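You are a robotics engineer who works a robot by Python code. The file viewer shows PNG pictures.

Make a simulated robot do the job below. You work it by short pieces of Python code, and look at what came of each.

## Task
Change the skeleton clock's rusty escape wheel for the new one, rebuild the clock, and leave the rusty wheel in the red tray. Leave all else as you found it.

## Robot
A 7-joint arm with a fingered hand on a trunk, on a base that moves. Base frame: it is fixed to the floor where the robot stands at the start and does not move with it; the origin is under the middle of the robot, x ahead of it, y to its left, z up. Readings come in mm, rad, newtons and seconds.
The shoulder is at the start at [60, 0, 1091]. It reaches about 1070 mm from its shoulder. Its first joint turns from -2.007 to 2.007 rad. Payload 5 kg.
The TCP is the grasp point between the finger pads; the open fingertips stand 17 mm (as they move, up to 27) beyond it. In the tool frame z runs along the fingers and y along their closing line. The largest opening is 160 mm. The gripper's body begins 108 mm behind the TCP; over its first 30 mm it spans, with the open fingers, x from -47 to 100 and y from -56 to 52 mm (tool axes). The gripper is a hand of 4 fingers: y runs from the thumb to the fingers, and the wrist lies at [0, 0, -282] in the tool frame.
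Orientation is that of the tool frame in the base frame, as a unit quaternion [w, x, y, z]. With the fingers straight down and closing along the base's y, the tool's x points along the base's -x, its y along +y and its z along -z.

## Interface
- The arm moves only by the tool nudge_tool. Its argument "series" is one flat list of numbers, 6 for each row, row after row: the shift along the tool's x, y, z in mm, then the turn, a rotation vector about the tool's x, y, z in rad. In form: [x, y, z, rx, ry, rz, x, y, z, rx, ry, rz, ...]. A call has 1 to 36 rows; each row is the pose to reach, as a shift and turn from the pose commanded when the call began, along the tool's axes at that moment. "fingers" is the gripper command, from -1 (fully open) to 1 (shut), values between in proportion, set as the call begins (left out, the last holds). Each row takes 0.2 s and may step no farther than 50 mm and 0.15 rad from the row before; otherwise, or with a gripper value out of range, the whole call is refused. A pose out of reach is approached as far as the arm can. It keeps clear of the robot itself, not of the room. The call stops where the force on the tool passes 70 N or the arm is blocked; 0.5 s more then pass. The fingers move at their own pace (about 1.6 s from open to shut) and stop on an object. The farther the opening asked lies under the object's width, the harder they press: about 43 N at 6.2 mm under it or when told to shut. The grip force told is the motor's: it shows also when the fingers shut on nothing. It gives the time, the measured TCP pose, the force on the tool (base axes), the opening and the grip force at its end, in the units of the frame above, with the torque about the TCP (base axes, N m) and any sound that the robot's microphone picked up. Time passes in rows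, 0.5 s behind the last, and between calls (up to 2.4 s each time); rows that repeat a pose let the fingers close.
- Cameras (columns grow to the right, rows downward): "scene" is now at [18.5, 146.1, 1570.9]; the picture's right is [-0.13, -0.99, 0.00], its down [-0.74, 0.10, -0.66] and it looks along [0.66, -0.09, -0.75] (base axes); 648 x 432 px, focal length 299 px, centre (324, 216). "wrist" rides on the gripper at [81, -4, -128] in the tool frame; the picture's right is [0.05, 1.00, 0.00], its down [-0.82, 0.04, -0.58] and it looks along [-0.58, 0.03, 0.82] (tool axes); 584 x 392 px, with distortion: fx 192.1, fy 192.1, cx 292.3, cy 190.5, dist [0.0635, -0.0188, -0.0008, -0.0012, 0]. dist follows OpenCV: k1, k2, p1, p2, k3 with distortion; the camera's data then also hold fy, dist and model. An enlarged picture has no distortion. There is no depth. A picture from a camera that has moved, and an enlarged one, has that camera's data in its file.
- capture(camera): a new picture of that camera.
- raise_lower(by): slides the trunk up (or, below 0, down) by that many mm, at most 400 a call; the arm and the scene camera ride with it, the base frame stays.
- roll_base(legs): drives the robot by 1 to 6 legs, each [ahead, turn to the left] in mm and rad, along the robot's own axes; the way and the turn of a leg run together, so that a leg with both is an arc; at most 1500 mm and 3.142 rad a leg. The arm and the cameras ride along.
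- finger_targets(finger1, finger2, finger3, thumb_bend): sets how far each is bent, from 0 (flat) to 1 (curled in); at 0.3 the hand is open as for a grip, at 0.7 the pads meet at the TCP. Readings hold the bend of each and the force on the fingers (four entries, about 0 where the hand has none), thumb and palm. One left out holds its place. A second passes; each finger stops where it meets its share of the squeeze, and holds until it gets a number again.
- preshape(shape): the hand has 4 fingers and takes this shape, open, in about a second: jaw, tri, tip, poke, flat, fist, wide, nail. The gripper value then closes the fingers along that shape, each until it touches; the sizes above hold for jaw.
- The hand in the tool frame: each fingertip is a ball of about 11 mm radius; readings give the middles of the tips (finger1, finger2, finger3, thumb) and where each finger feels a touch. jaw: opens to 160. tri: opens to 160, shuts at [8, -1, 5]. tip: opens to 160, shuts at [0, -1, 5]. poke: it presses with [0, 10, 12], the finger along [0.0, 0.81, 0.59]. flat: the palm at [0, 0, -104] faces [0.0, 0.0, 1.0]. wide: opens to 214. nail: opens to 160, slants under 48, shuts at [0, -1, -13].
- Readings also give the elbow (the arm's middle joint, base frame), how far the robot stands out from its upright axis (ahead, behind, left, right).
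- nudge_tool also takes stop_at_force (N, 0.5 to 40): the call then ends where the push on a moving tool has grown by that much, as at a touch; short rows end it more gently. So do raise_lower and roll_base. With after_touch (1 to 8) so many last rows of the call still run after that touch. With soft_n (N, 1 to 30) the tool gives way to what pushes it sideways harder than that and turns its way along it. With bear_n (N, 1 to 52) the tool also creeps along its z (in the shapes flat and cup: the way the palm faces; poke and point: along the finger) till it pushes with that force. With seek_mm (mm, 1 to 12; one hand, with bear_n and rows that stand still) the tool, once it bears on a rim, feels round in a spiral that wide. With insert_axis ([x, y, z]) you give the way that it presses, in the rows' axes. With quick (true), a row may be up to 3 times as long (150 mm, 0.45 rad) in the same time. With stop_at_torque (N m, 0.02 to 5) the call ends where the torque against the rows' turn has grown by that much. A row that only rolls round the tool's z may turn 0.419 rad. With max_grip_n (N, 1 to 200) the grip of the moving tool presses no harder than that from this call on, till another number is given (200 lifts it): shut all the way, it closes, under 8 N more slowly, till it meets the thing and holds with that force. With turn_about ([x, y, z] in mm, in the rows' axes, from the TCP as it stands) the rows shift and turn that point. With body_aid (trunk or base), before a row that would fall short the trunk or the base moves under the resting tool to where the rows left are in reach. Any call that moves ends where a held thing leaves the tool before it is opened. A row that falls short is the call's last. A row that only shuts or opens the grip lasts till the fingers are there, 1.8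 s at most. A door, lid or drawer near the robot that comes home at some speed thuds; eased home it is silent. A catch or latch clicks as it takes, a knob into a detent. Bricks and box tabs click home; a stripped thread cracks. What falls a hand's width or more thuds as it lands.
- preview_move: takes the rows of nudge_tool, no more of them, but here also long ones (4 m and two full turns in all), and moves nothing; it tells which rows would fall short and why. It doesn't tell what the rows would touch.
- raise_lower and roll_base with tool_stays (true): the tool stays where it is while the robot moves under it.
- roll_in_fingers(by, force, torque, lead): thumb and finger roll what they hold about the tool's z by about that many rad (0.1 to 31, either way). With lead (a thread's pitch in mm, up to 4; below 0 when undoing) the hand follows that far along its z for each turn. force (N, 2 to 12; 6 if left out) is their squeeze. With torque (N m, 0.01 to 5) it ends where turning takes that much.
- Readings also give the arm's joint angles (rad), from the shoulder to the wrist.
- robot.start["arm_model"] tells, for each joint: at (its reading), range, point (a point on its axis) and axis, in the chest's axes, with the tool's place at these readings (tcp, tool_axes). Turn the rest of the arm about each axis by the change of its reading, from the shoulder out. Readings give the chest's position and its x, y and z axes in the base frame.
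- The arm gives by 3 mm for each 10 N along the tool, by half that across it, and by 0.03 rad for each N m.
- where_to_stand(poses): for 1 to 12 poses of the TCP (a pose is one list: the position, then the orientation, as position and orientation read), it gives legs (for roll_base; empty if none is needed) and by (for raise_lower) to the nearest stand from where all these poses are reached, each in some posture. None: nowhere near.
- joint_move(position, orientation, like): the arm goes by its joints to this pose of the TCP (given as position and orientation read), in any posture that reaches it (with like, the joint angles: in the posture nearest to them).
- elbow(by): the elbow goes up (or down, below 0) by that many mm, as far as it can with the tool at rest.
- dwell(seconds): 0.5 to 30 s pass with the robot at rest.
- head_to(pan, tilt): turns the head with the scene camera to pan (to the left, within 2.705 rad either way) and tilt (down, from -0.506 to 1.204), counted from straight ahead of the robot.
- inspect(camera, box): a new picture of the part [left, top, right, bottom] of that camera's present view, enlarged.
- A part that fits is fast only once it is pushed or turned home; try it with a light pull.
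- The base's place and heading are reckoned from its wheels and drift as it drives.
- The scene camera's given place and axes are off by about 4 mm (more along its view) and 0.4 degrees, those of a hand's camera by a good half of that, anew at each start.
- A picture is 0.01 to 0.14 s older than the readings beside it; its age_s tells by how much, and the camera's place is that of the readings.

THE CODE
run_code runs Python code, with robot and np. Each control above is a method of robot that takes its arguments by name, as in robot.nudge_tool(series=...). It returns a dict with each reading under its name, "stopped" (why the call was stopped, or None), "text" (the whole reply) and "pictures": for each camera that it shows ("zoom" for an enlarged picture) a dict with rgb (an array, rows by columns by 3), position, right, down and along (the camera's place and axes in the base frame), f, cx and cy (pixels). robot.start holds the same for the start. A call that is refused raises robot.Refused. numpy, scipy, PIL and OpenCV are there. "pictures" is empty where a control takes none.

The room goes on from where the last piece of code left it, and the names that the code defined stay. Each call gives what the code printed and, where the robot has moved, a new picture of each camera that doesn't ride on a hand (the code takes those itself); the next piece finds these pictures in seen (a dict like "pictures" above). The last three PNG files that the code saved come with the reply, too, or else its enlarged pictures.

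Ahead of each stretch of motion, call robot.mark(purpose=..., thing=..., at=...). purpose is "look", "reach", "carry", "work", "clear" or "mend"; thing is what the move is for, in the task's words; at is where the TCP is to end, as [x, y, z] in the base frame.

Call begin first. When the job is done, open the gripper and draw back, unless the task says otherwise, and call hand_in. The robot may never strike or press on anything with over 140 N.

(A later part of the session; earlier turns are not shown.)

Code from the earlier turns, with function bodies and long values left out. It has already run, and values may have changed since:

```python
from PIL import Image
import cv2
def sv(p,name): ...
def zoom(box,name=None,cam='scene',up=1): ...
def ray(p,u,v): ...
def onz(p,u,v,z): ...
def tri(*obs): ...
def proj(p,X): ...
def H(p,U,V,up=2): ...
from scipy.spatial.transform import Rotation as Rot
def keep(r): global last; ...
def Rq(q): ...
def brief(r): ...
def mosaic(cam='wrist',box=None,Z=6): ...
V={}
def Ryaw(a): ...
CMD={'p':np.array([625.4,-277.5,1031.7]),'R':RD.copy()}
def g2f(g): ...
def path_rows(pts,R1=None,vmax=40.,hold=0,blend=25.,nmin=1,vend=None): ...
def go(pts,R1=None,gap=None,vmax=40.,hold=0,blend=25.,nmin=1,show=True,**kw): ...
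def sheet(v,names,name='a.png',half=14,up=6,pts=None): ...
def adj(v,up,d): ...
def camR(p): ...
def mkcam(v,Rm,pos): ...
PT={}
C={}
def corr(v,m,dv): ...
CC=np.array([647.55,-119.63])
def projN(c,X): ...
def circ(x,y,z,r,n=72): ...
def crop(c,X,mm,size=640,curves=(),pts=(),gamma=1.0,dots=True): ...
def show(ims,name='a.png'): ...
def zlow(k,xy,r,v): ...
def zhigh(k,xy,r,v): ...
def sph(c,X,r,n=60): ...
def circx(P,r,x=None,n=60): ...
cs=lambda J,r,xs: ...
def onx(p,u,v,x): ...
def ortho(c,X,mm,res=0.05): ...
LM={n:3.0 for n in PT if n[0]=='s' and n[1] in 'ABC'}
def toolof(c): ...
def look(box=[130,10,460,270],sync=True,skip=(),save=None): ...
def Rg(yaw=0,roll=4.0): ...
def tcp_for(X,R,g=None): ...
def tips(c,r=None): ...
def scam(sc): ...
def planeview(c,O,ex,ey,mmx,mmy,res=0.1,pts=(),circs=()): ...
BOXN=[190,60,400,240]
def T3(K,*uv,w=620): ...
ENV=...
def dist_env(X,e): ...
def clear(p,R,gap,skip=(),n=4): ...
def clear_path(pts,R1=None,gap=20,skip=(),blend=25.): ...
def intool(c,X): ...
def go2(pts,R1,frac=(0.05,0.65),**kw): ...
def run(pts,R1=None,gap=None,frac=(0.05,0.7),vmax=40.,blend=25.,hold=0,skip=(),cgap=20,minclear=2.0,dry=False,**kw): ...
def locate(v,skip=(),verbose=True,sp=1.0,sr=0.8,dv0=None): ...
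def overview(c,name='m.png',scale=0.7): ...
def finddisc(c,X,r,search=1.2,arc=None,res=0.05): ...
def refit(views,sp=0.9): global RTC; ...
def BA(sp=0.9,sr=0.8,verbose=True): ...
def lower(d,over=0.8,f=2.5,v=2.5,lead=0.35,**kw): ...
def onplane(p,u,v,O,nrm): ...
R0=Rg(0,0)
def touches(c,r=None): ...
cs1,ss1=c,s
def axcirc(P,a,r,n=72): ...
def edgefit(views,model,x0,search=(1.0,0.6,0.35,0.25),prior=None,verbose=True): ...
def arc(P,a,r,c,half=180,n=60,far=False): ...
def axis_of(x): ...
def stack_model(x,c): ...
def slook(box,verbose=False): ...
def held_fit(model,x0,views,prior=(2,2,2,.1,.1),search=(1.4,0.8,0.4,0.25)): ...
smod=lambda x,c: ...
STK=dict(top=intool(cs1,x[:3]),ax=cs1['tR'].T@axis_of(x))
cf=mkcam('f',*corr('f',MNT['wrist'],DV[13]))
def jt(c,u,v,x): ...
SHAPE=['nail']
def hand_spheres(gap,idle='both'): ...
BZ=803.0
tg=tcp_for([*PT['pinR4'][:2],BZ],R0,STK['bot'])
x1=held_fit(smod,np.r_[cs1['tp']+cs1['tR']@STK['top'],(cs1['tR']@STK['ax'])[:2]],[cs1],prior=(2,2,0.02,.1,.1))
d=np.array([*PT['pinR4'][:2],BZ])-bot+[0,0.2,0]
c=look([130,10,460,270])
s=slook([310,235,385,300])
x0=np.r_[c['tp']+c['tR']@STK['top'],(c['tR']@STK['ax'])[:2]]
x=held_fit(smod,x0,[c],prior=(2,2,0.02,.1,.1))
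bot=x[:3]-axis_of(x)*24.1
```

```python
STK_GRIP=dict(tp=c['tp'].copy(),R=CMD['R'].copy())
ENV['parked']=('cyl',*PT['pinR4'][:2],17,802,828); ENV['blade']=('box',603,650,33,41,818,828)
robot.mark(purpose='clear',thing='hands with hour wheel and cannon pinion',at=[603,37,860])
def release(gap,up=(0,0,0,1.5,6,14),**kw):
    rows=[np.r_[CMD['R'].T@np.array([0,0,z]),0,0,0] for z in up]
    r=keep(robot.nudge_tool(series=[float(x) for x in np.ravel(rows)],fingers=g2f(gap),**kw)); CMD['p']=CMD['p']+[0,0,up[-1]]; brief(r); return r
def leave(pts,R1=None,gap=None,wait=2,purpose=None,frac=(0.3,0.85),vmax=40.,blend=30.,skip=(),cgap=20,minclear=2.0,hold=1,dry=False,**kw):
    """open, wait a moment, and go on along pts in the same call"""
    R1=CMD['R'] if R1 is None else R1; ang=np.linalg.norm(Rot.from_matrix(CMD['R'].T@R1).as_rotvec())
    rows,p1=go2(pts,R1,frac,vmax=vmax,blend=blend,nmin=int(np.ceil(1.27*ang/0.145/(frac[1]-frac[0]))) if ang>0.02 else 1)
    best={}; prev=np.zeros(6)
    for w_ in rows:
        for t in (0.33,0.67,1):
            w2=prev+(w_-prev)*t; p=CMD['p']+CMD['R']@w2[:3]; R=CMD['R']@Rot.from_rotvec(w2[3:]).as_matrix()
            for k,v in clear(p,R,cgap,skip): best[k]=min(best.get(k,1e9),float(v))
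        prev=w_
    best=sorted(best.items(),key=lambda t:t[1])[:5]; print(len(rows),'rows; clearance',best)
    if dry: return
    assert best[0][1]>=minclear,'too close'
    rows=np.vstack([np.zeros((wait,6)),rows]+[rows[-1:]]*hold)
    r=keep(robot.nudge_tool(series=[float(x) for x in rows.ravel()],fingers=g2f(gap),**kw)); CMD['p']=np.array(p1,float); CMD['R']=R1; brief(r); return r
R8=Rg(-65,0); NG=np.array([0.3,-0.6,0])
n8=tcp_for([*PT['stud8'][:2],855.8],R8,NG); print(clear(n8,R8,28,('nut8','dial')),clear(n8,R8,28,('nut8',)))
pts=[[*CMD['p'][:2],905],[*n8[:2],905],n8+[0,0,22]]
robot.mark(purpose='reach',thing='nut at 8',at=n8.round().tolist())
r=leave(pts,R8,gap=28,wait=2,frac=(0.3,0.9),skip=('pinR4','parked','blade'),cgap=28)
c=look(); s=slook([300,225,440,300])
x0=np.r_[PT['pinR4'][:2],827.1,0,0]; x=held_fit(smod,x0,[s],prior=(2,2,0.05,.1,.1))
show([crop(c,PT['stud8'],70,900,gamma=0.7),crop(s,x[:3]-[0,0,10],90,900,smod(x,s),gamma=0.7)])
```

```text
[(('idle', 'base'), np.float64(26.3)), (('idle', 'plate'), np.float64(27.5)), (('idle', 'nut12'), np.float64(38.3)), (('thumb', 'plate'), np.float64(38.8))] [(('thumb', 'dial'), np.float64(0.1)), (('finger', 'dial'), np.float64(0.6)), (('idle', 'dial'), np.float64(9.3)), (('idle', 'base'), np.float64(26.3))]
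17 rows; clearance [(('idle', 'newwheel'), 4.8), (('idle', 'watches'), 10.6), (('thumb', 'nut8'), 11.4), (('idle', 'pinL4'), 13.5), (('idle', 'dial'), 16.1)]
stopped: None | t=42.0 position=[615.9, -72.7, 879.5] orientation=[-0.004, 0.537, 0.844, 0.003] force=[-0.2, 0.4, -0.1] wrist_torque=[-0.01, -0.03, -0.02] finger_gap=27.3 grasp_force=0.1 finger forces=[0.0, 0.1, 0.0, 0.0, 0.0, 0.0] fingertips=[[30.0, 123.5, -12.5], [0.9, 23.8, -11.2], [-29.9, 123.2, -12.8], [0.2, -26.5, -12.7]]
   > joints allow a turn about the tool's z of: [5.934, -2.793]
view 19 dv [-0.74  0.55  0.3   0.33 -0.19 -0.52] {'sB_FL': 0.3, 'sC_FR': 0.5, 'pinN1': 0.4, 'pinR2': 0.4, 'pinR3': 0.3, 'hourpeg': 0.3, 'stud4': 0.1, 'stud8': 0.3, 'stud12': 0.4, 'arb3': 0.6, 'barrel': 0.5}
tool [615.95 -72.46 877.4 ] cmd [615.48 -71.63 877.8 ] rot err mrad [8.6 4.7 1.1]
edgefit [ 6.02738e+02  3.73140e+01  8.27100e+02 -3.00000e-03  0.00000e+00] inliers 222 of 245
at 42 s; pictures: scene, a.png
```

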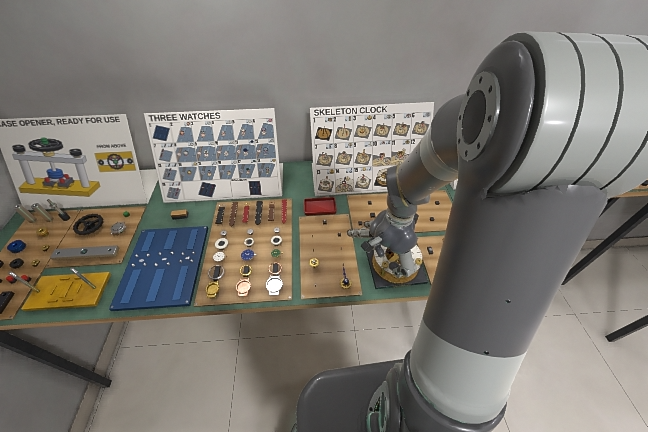

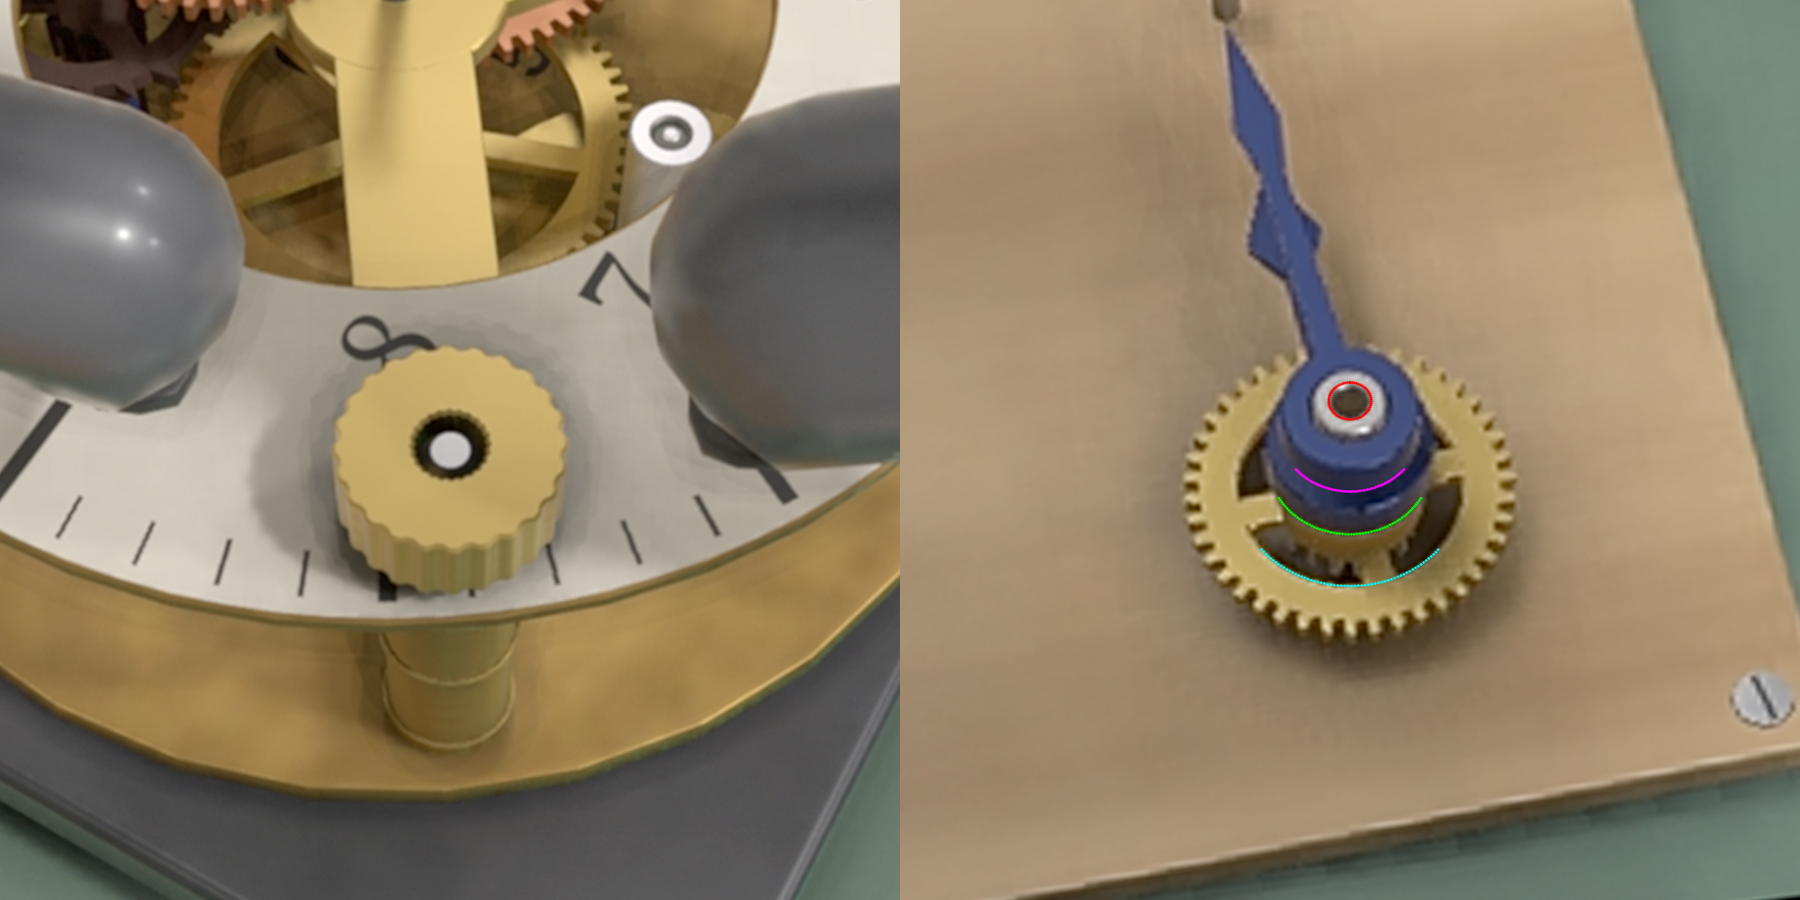

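```python
def nut_model(x,c):
    P=np.array(x[:3]); a=axis_of(x)
    return [arc(P,a,NUT[0],c),arc(P,a,NUT[1],c,80,far=True,n=90),arc(P-a*NUT[2],a,NUT[1],c,50)]
NUT=[3.0,8.85,10.0]
def nm_(x,c):
    NUT[:]=x[3:6]; return nut_model(np.r_[x[:3],0,0],c)
x=edgefit([c,C[2],C[9]],nm_,np.r_[PT['stud8'][:2],866.2,3.0,8.85,10.4],prior=[.5,.5,1,.3,.3,1]); NUT[:]=x[3:6]; NUTZ=x[2]
show([crop(k,PT['stud8'],30,600,nut_model(np.r_[x[:3],0,0],k),gamma=0.7) for k in (c,C[2],C[9])],'b.png')
def syncR(c): CMD['R']=c['tR'].copy()
def lower(d,over=0.8,f=2.5,v=2.5,lead=0.35,R1=None,hold=1,**kw):
    d=np.array(d,float); Z=-d[2]+over; n=max(4,int(np.ceil(Z/v*1.3))); t=np.arange(1,n+1)/n
    sz=0.75*(1-(1-t)**2)+0.25*t; sz=sz*np.minimum(1,0.6+t*2); sxy=np.clip(t/lead,0,1)
    rv=np.zeros(3) if R1 is None else Rot.from_matrix(CMD['R'].T@R1).as_rotvec()
    P=np.c_[sxy*d[0],sxy*d[1],-sz*Z]; rows=np.c_[P@CMD['R'],sxy[:,None]*rv]; rows=np.vstack([rows]+[rows[-1:]]*hold)
    r=keep(robot.nudge_tool(series=[float(x) for x in rows.ravel()],stop_at_force=f,**kw)); CMD['p']=CMD['p']+P[-1]
    if R1 is not None: CMD['R']=R1
    brief(r); return r
syncR(c)
r=lower(n8-c['tp'],over=0,f=3,v=5,R1=R8)
c=look(BOXN)
show([crop(c,PT['stud8'],60,900,gamma=0.7)])
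```

```text
edgefit [614.79  -71.621 866.532   3.039   8.784   8.477] inliers 427 of 636
stopped: None | t=43.6 position=[616.4, -71.7, 857.9] orientation=[0.002, 0.537, 0.844, 0.0] force=[0.1, -0.1, 1.0] wrist_torque=[0.03, 0.01, -0.01] finger_gap=27.3 grasp_force=0.1 finger forces=[0.0, 0.0, 0.0, 0.1, 0.0, 0.0] fingertips=[[30.0, 123.5, -12.5], [0.9, 23.8, -11.2], [-29.9, 123.2, -12.8], [0.2, -26.5, -12.7]]
   > joints allow a turn about the tool's z of: [5.76, -2.967]
view 21 dv [-0.6   1.19 -0.52  0.   -0.    0.16] {'stud8': 0.3, 'barrel': 0.4}
tool [616.17 -71.05 855.55] cmd [615.48 -71.63 855.8 ] rot err mrad [-1.2 -2.4  1.9]
at 44 s; pictures: scene, b.png, a.png
```

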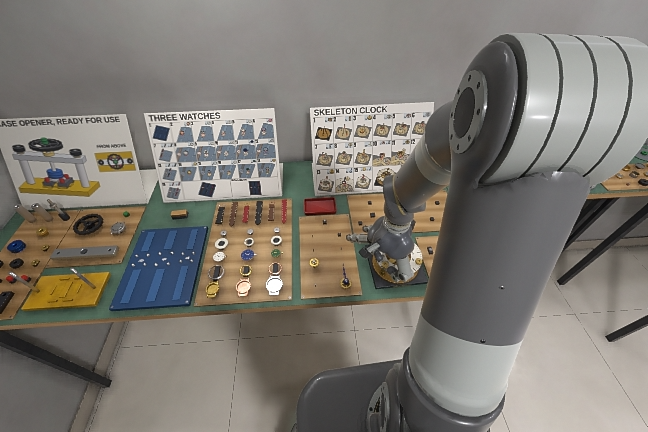

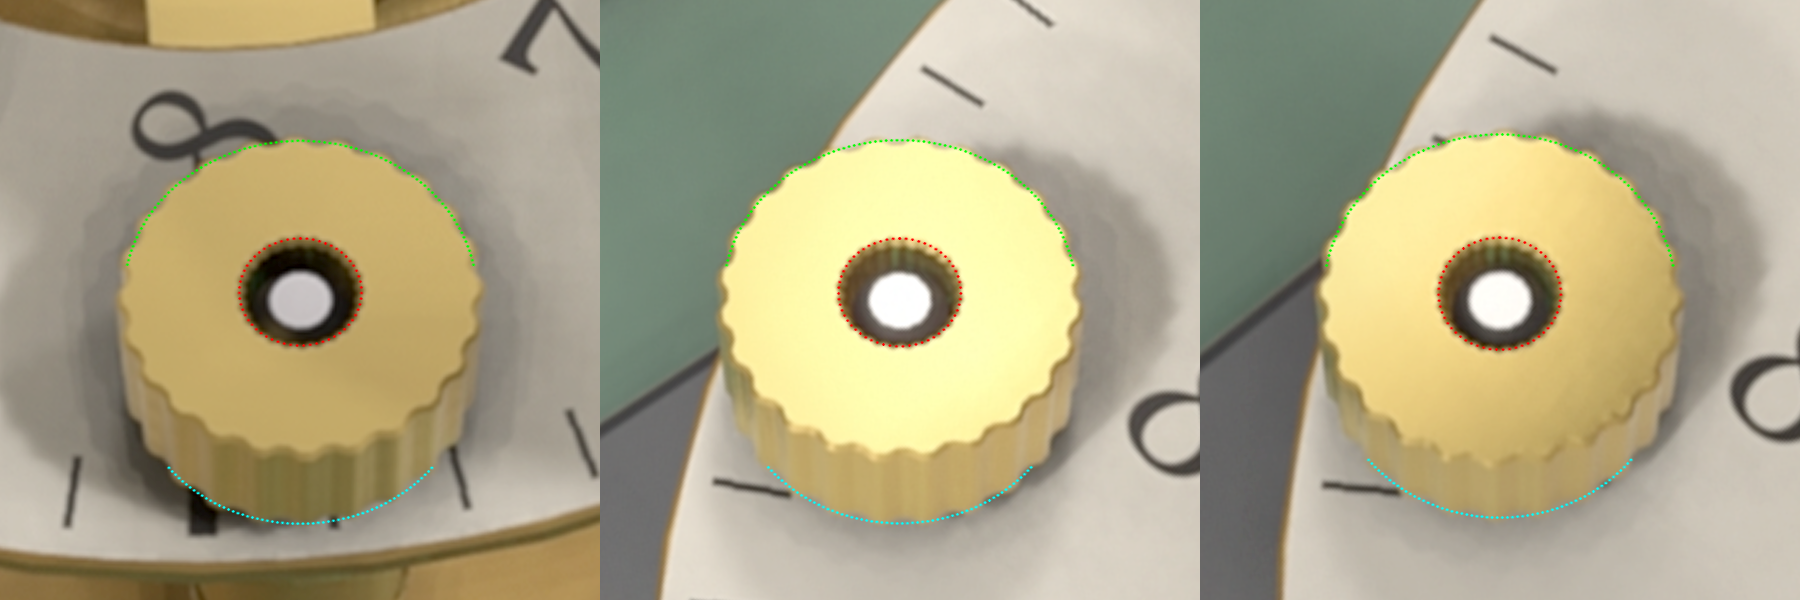

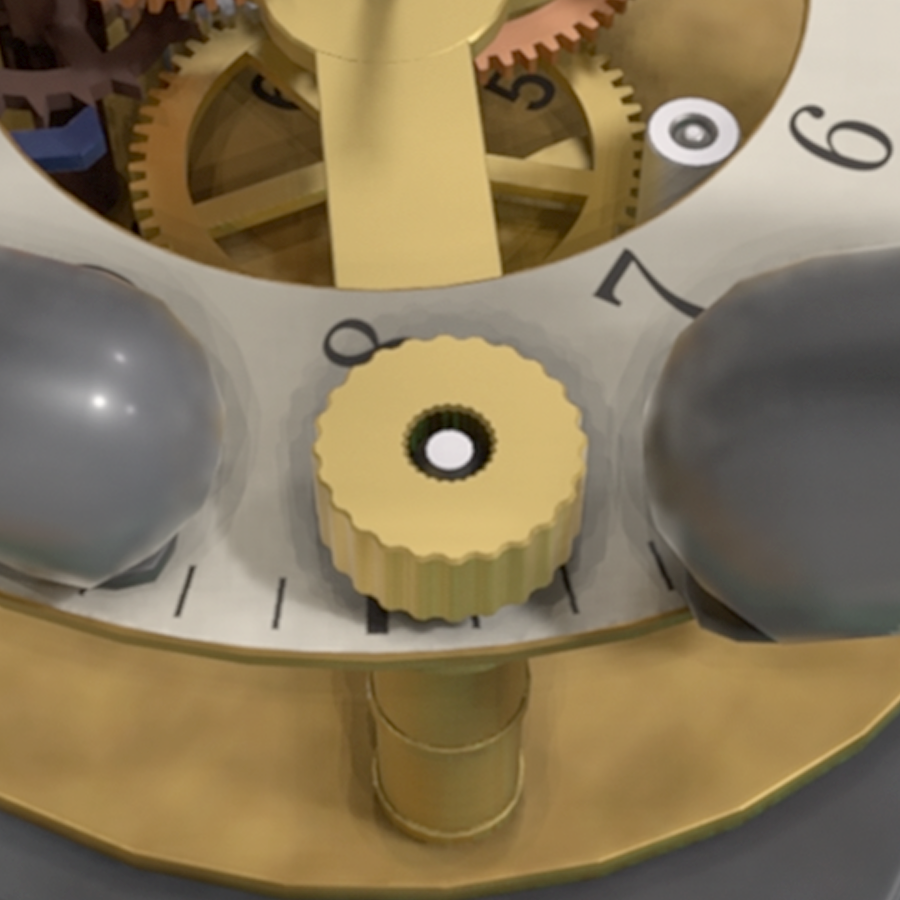

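```python
r=go([*n8[:2],855.9],hold=4,fingers=1,max_grip_n=10)
r=keep(robot.finger_targets(finger1=0.0,finger3=0.0)); brief(r); print(r['bend'],r['shape'])
c=look(BOXN); print(touches(c)); cg8=c
show([crop(c,PT['stud8'],60,900,gamma=0.7)])
```

```text
stopped: None | t=45.1 position=[615.6, -72.3, 857.0] orientation=[0.002, 0.537, 0.844, 0.0] force=[1.8, 1.5, 0.5] wrist_torque=[0.0, 0.02, 0.06] finger_gap=11.2 grasp_force=10.0 finger forces=[0.1, 8.1, 0.0, 0.1, 5.8, 0.0] fingertips=[[29.7, 111.5, -3.3], [0.7, 15.1, -12.8], [-30.3, 112.6, -4.3], [-0.4, -19.5, -13.3]]
   > mean force: [1.04, 0.67, 0.08]
   > touch: [-, [-1.4, 7.7, -10.8], -, [0.4, -10.0, -10.4]]
   > joints allow a turn about the tool's z of: [5.76, -2.967]
stopped: None | t=46.0 position=[615.5, -72.4, 857.0] orientation=[0.002, 0.537, 0.844, 0.0] force=[2.9, 1.8, -0.4] wrist_torque=[-0.03, 0.04, -0.01] finger_gap=121.5 grasp_force=7.4 finger forces=[0.1, 8.4, 0.1, 0.0, 5.7, 0.0] fingertips=[[30.3, 113.5, -4.8], [0.7, 15.1, -12.8], [-29.7, 113.7, -6.6], [-0.4, -19.5, -13.3]]
   > mean force: [2.23, 0.96, 0.01]
   > touch: [-, [-1.5, 8.5, -11.7], -, [0.2, -9.2, -10.8]]
[0.1, 0.73, 0.1, 0.58] fingers
view 22 dv [-1.02 -0.43 -0.5  -0.03  0.    0.16] {'stud8': 0.4, 'barrel': 0.4}
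tool [615.53 -71.64 855.34] cmd [615.48 -71.63 855.9 ] rot err mrad [-3.  -1.   1.4]
[[623.9, -69.4, 867.0], [607.1, -75.3, 866.1]]
at 46 s; pictures: scene, a.png
```

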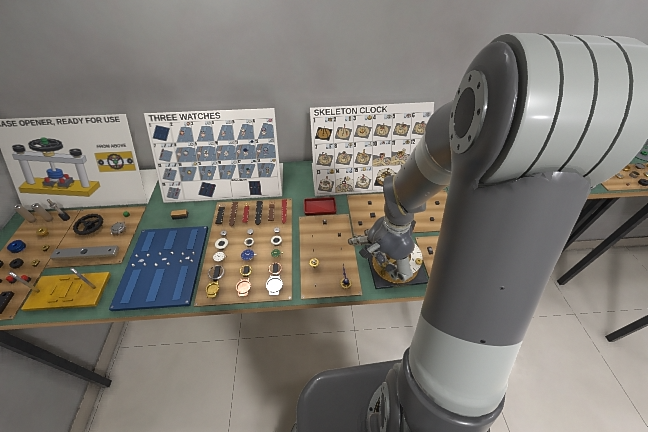

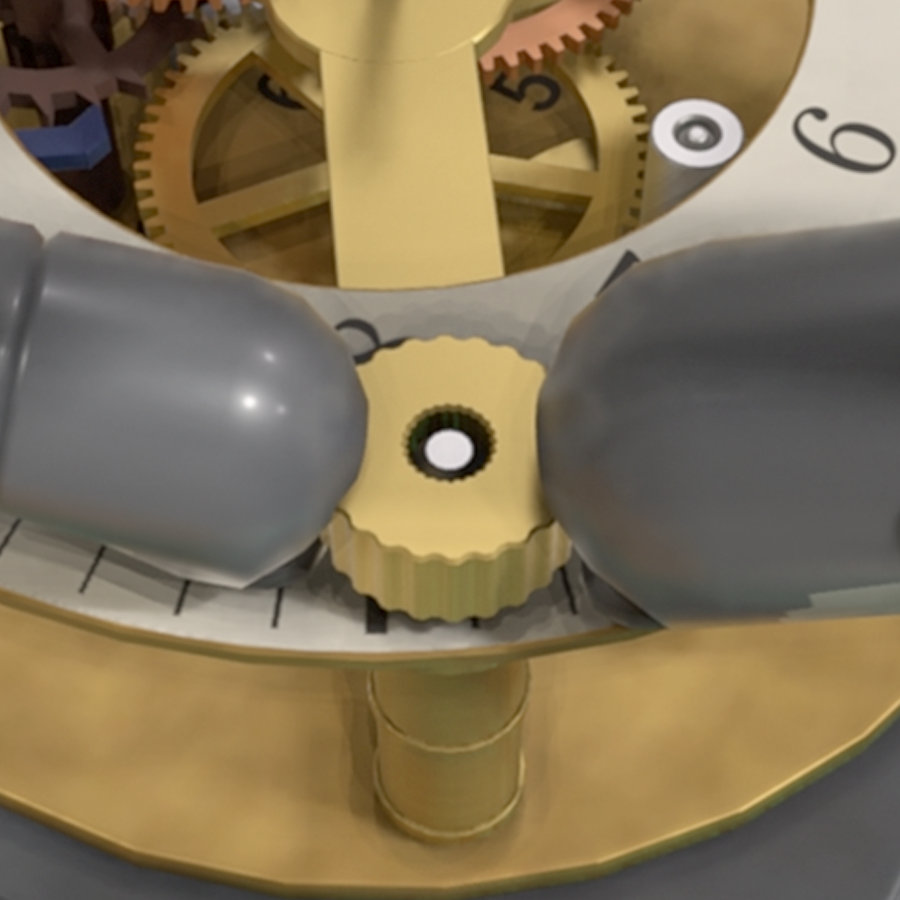

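```python
robot.mark(purpose='carry',thing='nut at 8',at=[615,-72,873])
r=go(CMD['p']+[0.3,0.15,17],vmax=4,hold=1,stop_at_force=12); print(r['bend'])
c=look([170,30,420,250]); s=slook([350,225,440,295]); print(touches(c))
X0=c['tp']+c['tR']@intool(cg8,[*PT['stud8'][:2],NUTZ])
K=[crop(k,X0-[0,0,8],50,900,gamma=0.7) for k in (c,s)]; show(K)
```

```text
!! CMD taken from the reading
stopped: stopped in row 7: the held thing left the tool; the commanded pose is now the measured one | t=47.8 position=[614.2, -74.3, 872.7] orientation=[0.002, 0.537, 0.844, 0.0] force=[-0.8, 0.0, -0.2] wrist_torque=[0.0, -0.02, -0.01] finger_gap=115.6 grasp_force=0.1 finger forces=[0.0, 0.0, 0.0, 0.0, 0.0, 0.0] fingertips=[[30.0, 112.6, -3.8], [0.2, 9.4, -14.9], [-29.8, 112.2, -4.2], [0.5, -15.3, -16.0]]
   > joints allow a turn about the tool's z of: [5.934, -2.967]
   > stopped in row 7: the held thing left the tool; the commanded pose is now the measured one
[0.11, 0.76, 0.11, 0.89]
view 23 dv [-2.11  0.01  0.93 -0.58  0.32  0.01] {'sC_FR': 0.4, 'pinN1': 1.1, 'pinR3': 0.3, 'stud4': 0.9, 'stud12': 0.7, 'arb3': 0.3}
tool [615.15 -72.7  869.71] cmd [614.2 -74.3 872.7] rot err mrad [-1.1 -2.9  2.3]
[]
at 48 s; pictures: scene, a.png
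```

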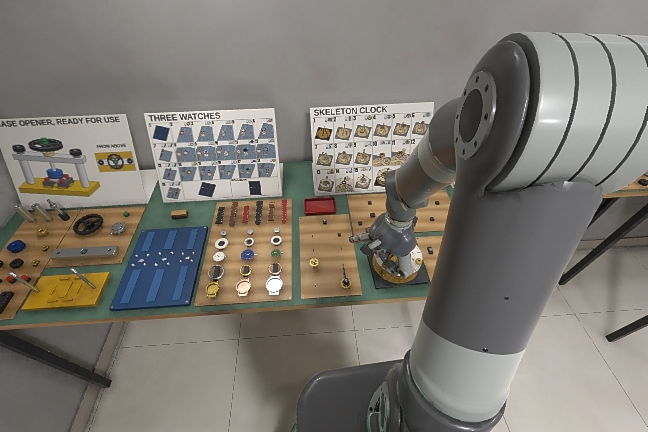

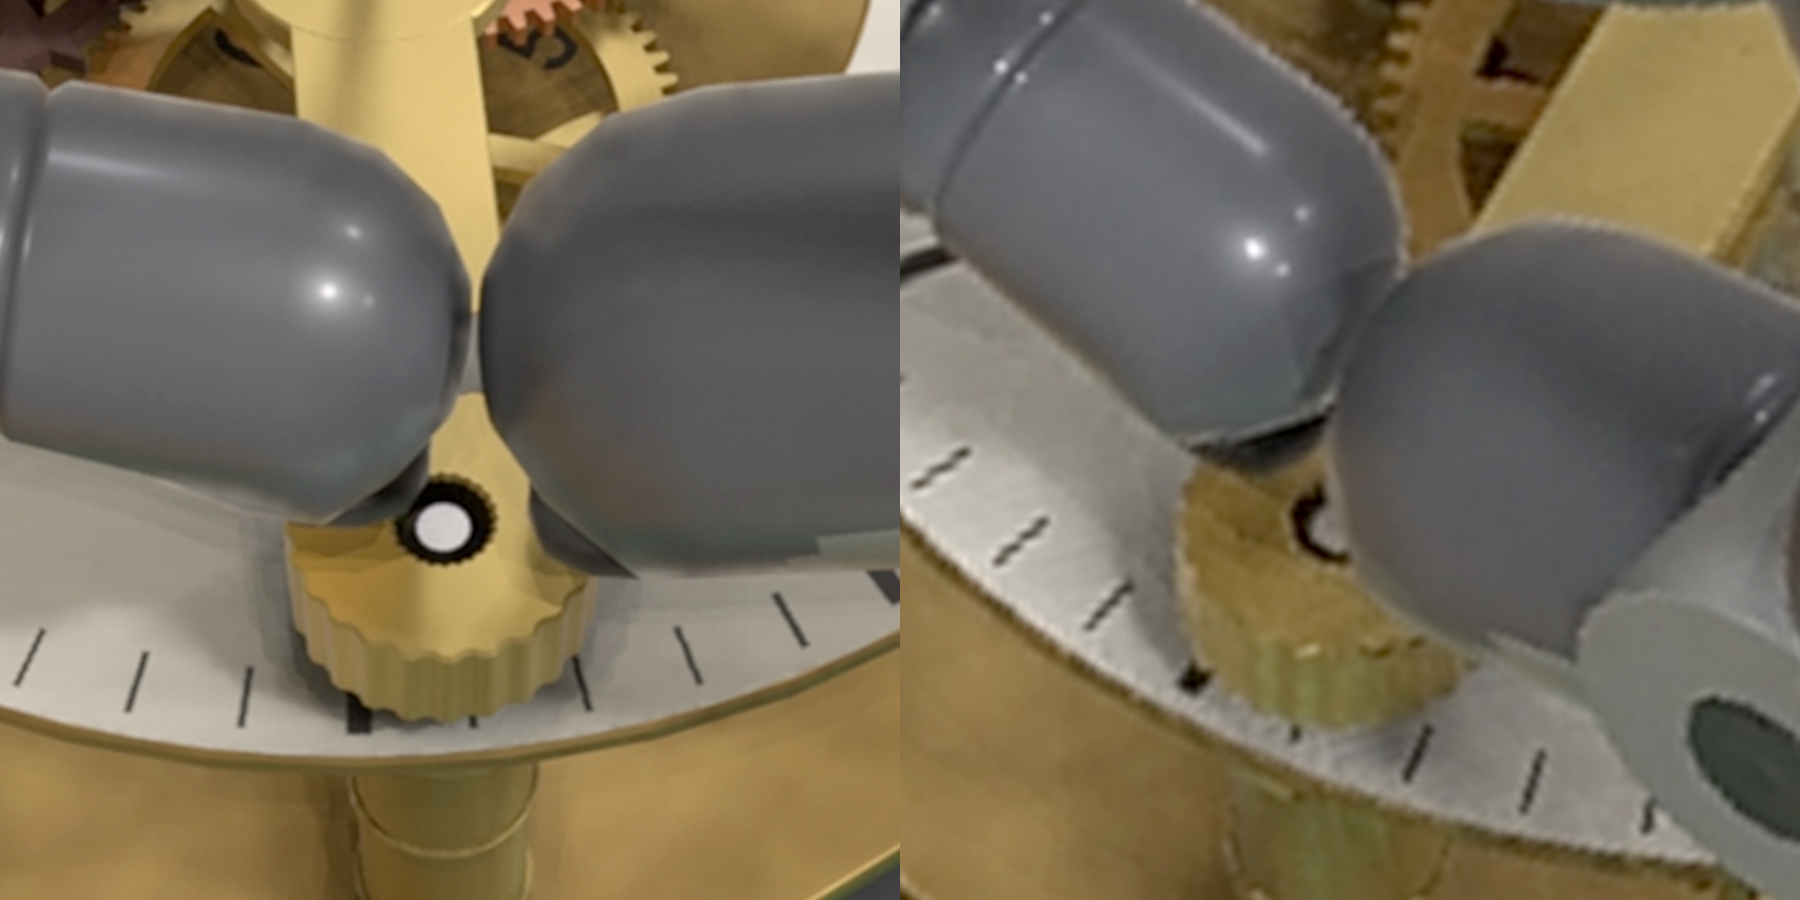

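```python
a=mosaic('scene',[140,105,290,205]); Image.fromarray(cv2.resize(a['rgb'],None,fx=1.6,fy=1.6,interpolation=cv2.INTER_CUBIC)).save('a.png')
b=mosaic('scene',[308,100,400,200]); Image.fromarray(cv2.resize(b['rgb'],None,fx=2.2,fy=2.2,interpolation=cv2.INTER_CUBIC)).save('b.png')
c_=mosaic('wrist',[0,0,584,392],Z=2); Image.fromarray(c_['rgb']).save('c.png')
```

```text
at 48 s; pictures: a.png, b.png, c.png
```

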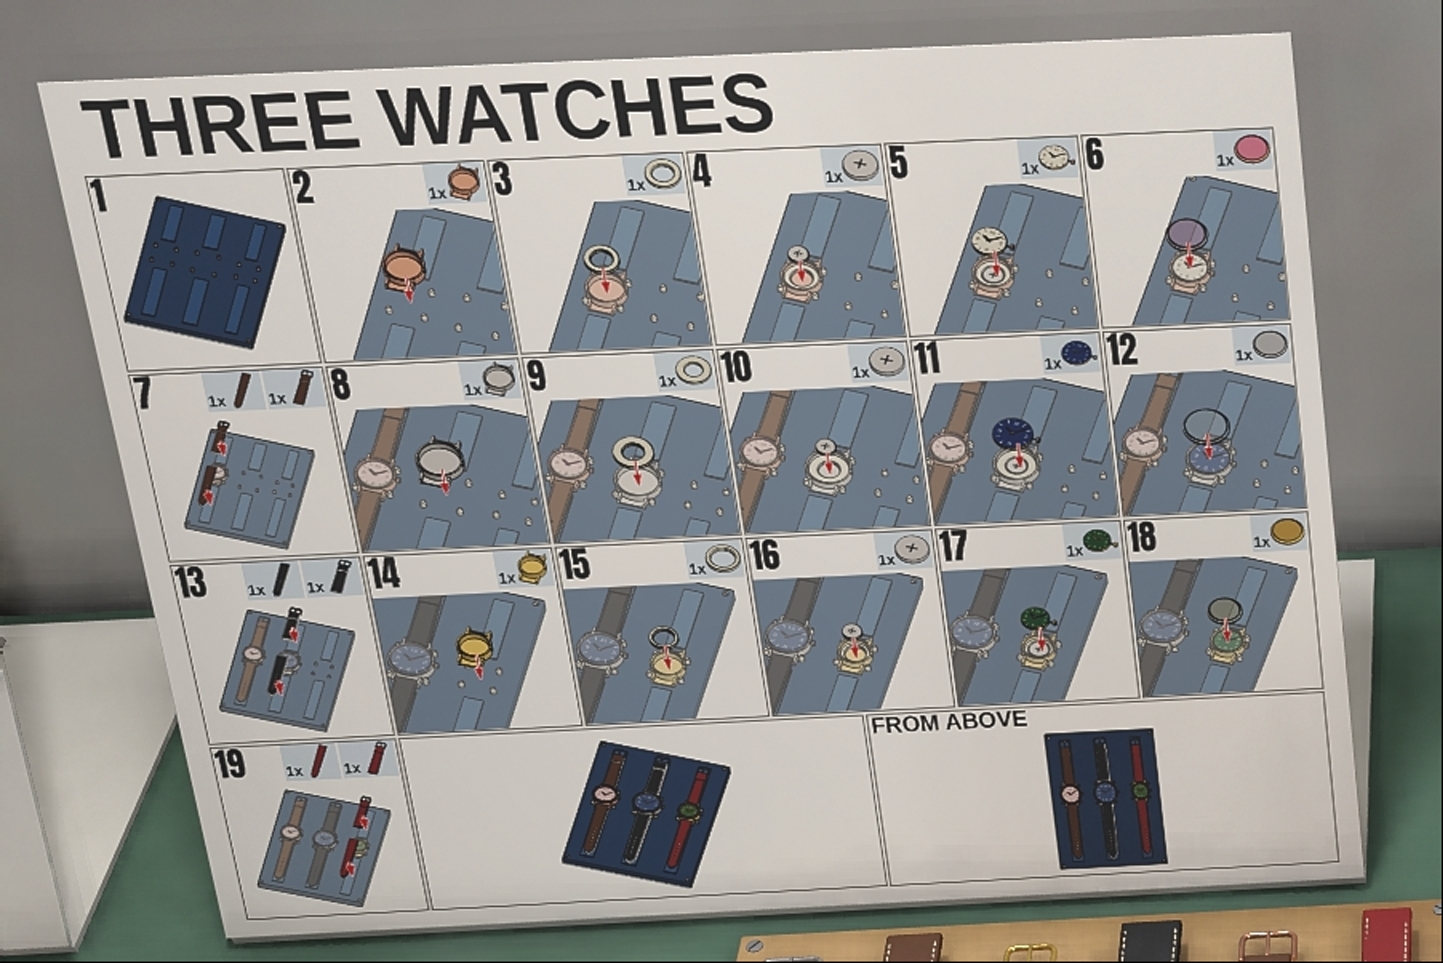

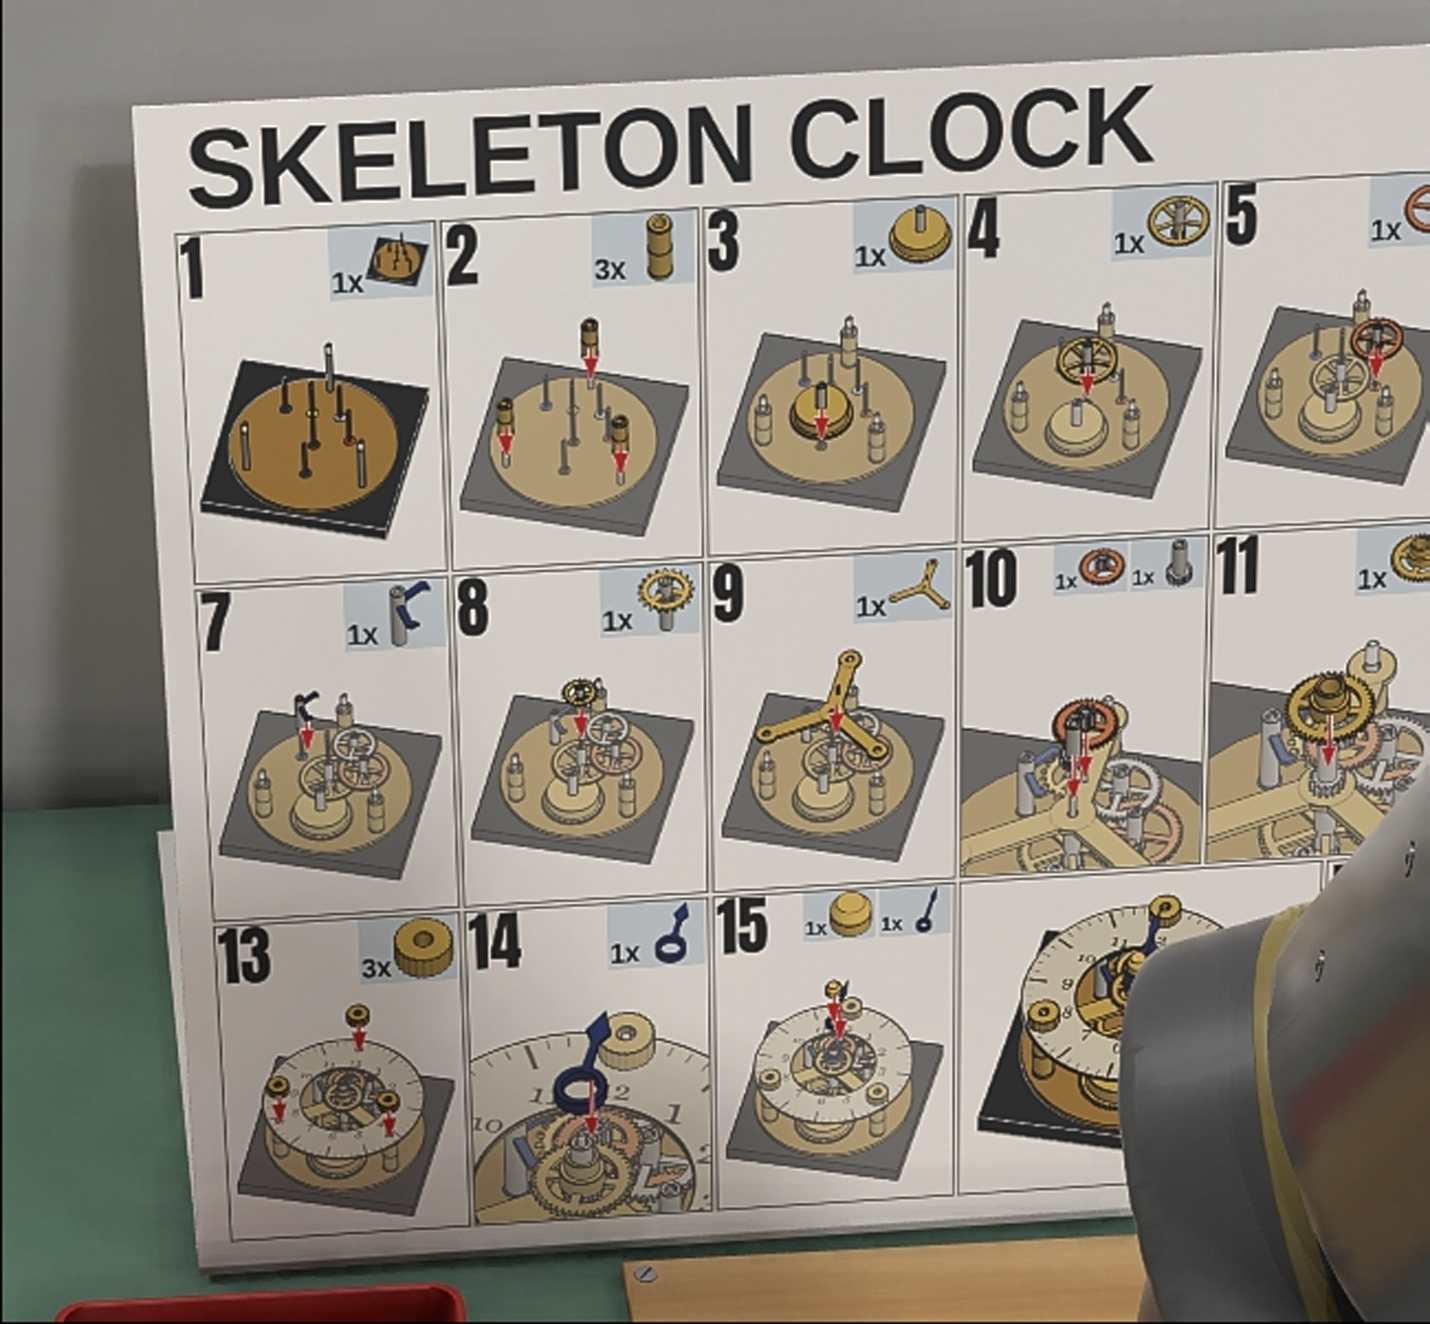

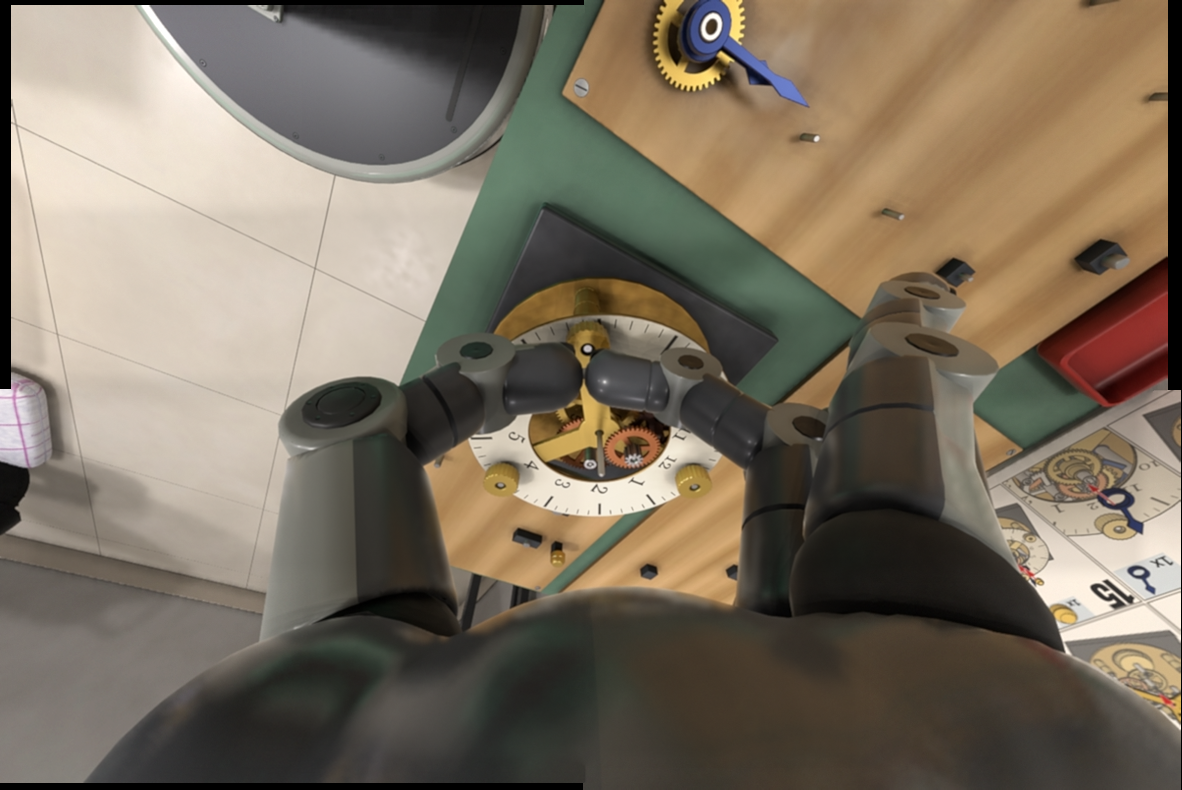

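```python
robot.mark(purpose='mend',thing='nut at 8',at=n8.round().tolist())
n8=tcp_for([*PT['stud8'][:2],855.3],R8,[0,-1.3,0])
r=go([*n8[:2],877],gap=27,nmin=3,hold=1,stop_at_force=4); print(r['shape'],r['bend'])
c=look([150,30,440,260])
```

```text
stopped: None | t=48.7 position=[614.7, -72.1, 878.9] orientation=[0.002, 0.537, 0.844, 0.0] force=[-0.3, 0.2, -1.2] wrist_torque=[0.0, -0.01, 0.0] finger_gap=25.8 grasp_force=0.0 finger forces=[0.0, 0.0, 0.0, 0.0, 0.1, 0.1] fingertips=[[30.4, 123.1, -13.1], [1.0, 24.6, -11.9], [-29.3, 122.8, -13.1], [0.2, -26.3, -14.2]]
   > joints allow a turn about the tool's z of: [5.934, -2.793]
nail [0.02, 0.69, 0.02, 0.53]
view 25 dv [ 0.48  1.76 -0.91 -0.29 -0.15 -0.07] {'sB_FL': 0.7, 'sC_FR': 1.4, 'pinN1': 0.6, 'pinR3': 0.3, 'stud4': 0.8, 'stud8': 2.4, 'stud12': 1.1, 'arb3': 0.2, 'barrel': 1.2}
tool [615.92 -71.28 876.56] cmd [615.99 -71.07 877.  ] rot err mrad [-2.6 -2.4  1.6]
at 49 s; pictures: scene, 481_zoom.png, 482_zoom.png, 483_zoom.png
```

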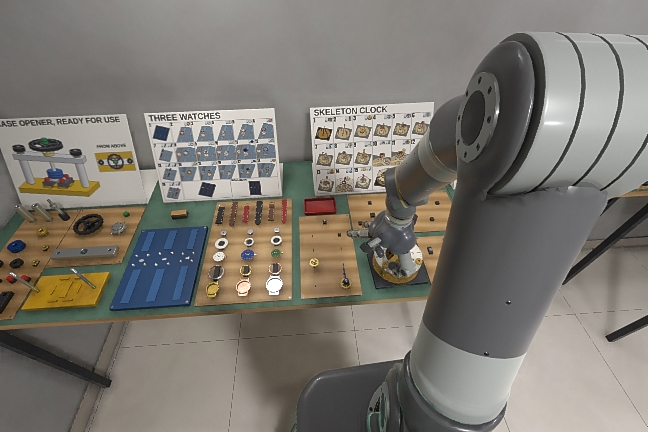

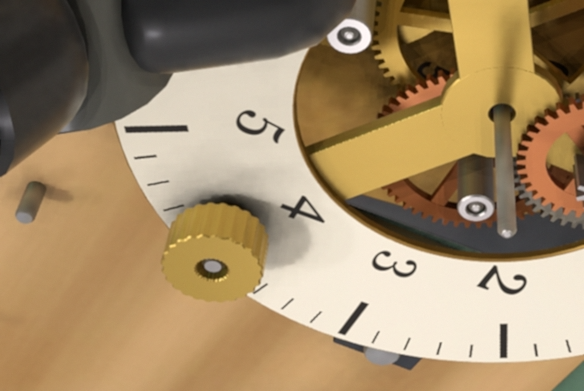

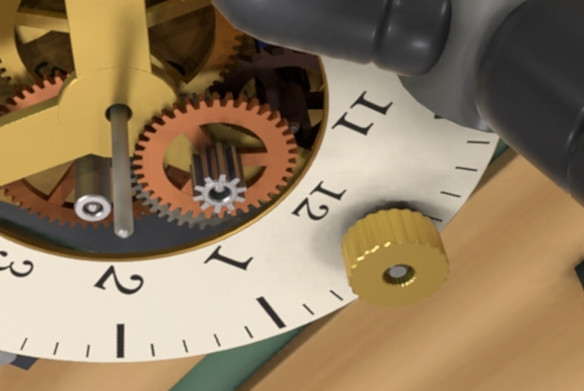

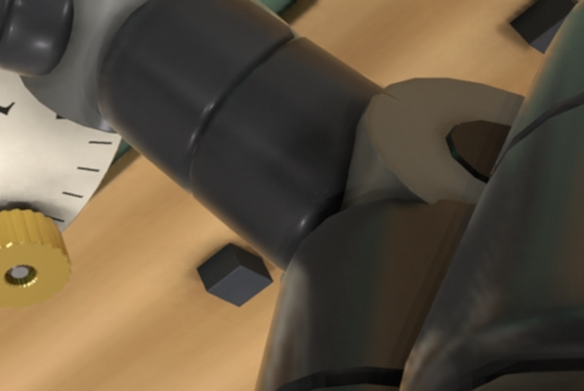

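```python
CLK=['stud4','stud8','stud12','barrel','arb3','arb4']
def clockshift(c,names=CLK):
    for n in names:
        u=projN(c,PT[n])[0]
        if 0<u[0]<c['rgb'].shape[1] and 0<u[1]<c['rgb'].shape[0]:
            X,s_=finddisc(c,PT[n],LM[n],1.5)
            if X is not None and s_>0.24: print('  ',n,(X-PT[n])[:2].round(2),round(s_,2))
V['g']=mosaic('wrist',[100,0,584,270]); cg=locate('g',skip=CLK); clockshift(cg)
V['sg']=mosaic('scene',[290,200,470,305]); sg=locate('sg',skip=CLK,sp=0.5,sr=0.25); clockshift(sg)
print('before'); clockshift(locate(19,skip=CLK))
show([crop(k,[*CC,815],230,900) for k in (C['s0'],sg)])
```

```text
view g dv [ 0.28  1.49 -0.6   0.77 -0.25  0.28] {'sB_FL': 0.3, 'sC_FR': 0.4, 'pinN1': 0.4, 'pinR2': 0.4, 'pinR3': 0.1}
   stud4 [ 0.03 -0.49] 0.59
   stud8 [-0.43 -0.37] 0.87
   stud12 [-0.14 -0.12] 0.44
   barrel [-0.28 -0.39] 0.47
   arb3 [-0.   -0.31] 0.55
view sg dv [-0.08  0.1   0.02  0.    0.01  0.04] {'sC_FL': 0.2, 'sC_FR': 0.1, 'pinR2': 0.2, 'pinR3': 0.2, 'pinL1': 0.2, 'pinL2': 0.2, 'pinL4': 0.4, 'hourpeg': 0.1}
   stud4 [-0.02 -0.44] 0.43
   stud8 [-0.36 -0.47] 0.43
before
view 19 dv [-0.7   0.49  0.39  0.48  0.03 -0.34] {'sB_FL': 0.3, 'sC_FR': 0.2, 'pinN1': 0.1, 'pinR2': 0.3, 'pinR3': 0.2, 'hourpeg': 0.5}
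   stud4 [ 0.07 -0.11] 0.56
   stud8 [ 0.   -0.09] 0.83
   stud12 [ 0.07 -0.15] 0.45
   barrel [ 0.13 -0.08] 0.54
   arb3 [ 0.18 -0.17] 0.56
at 49 s; pictures: a.png
```

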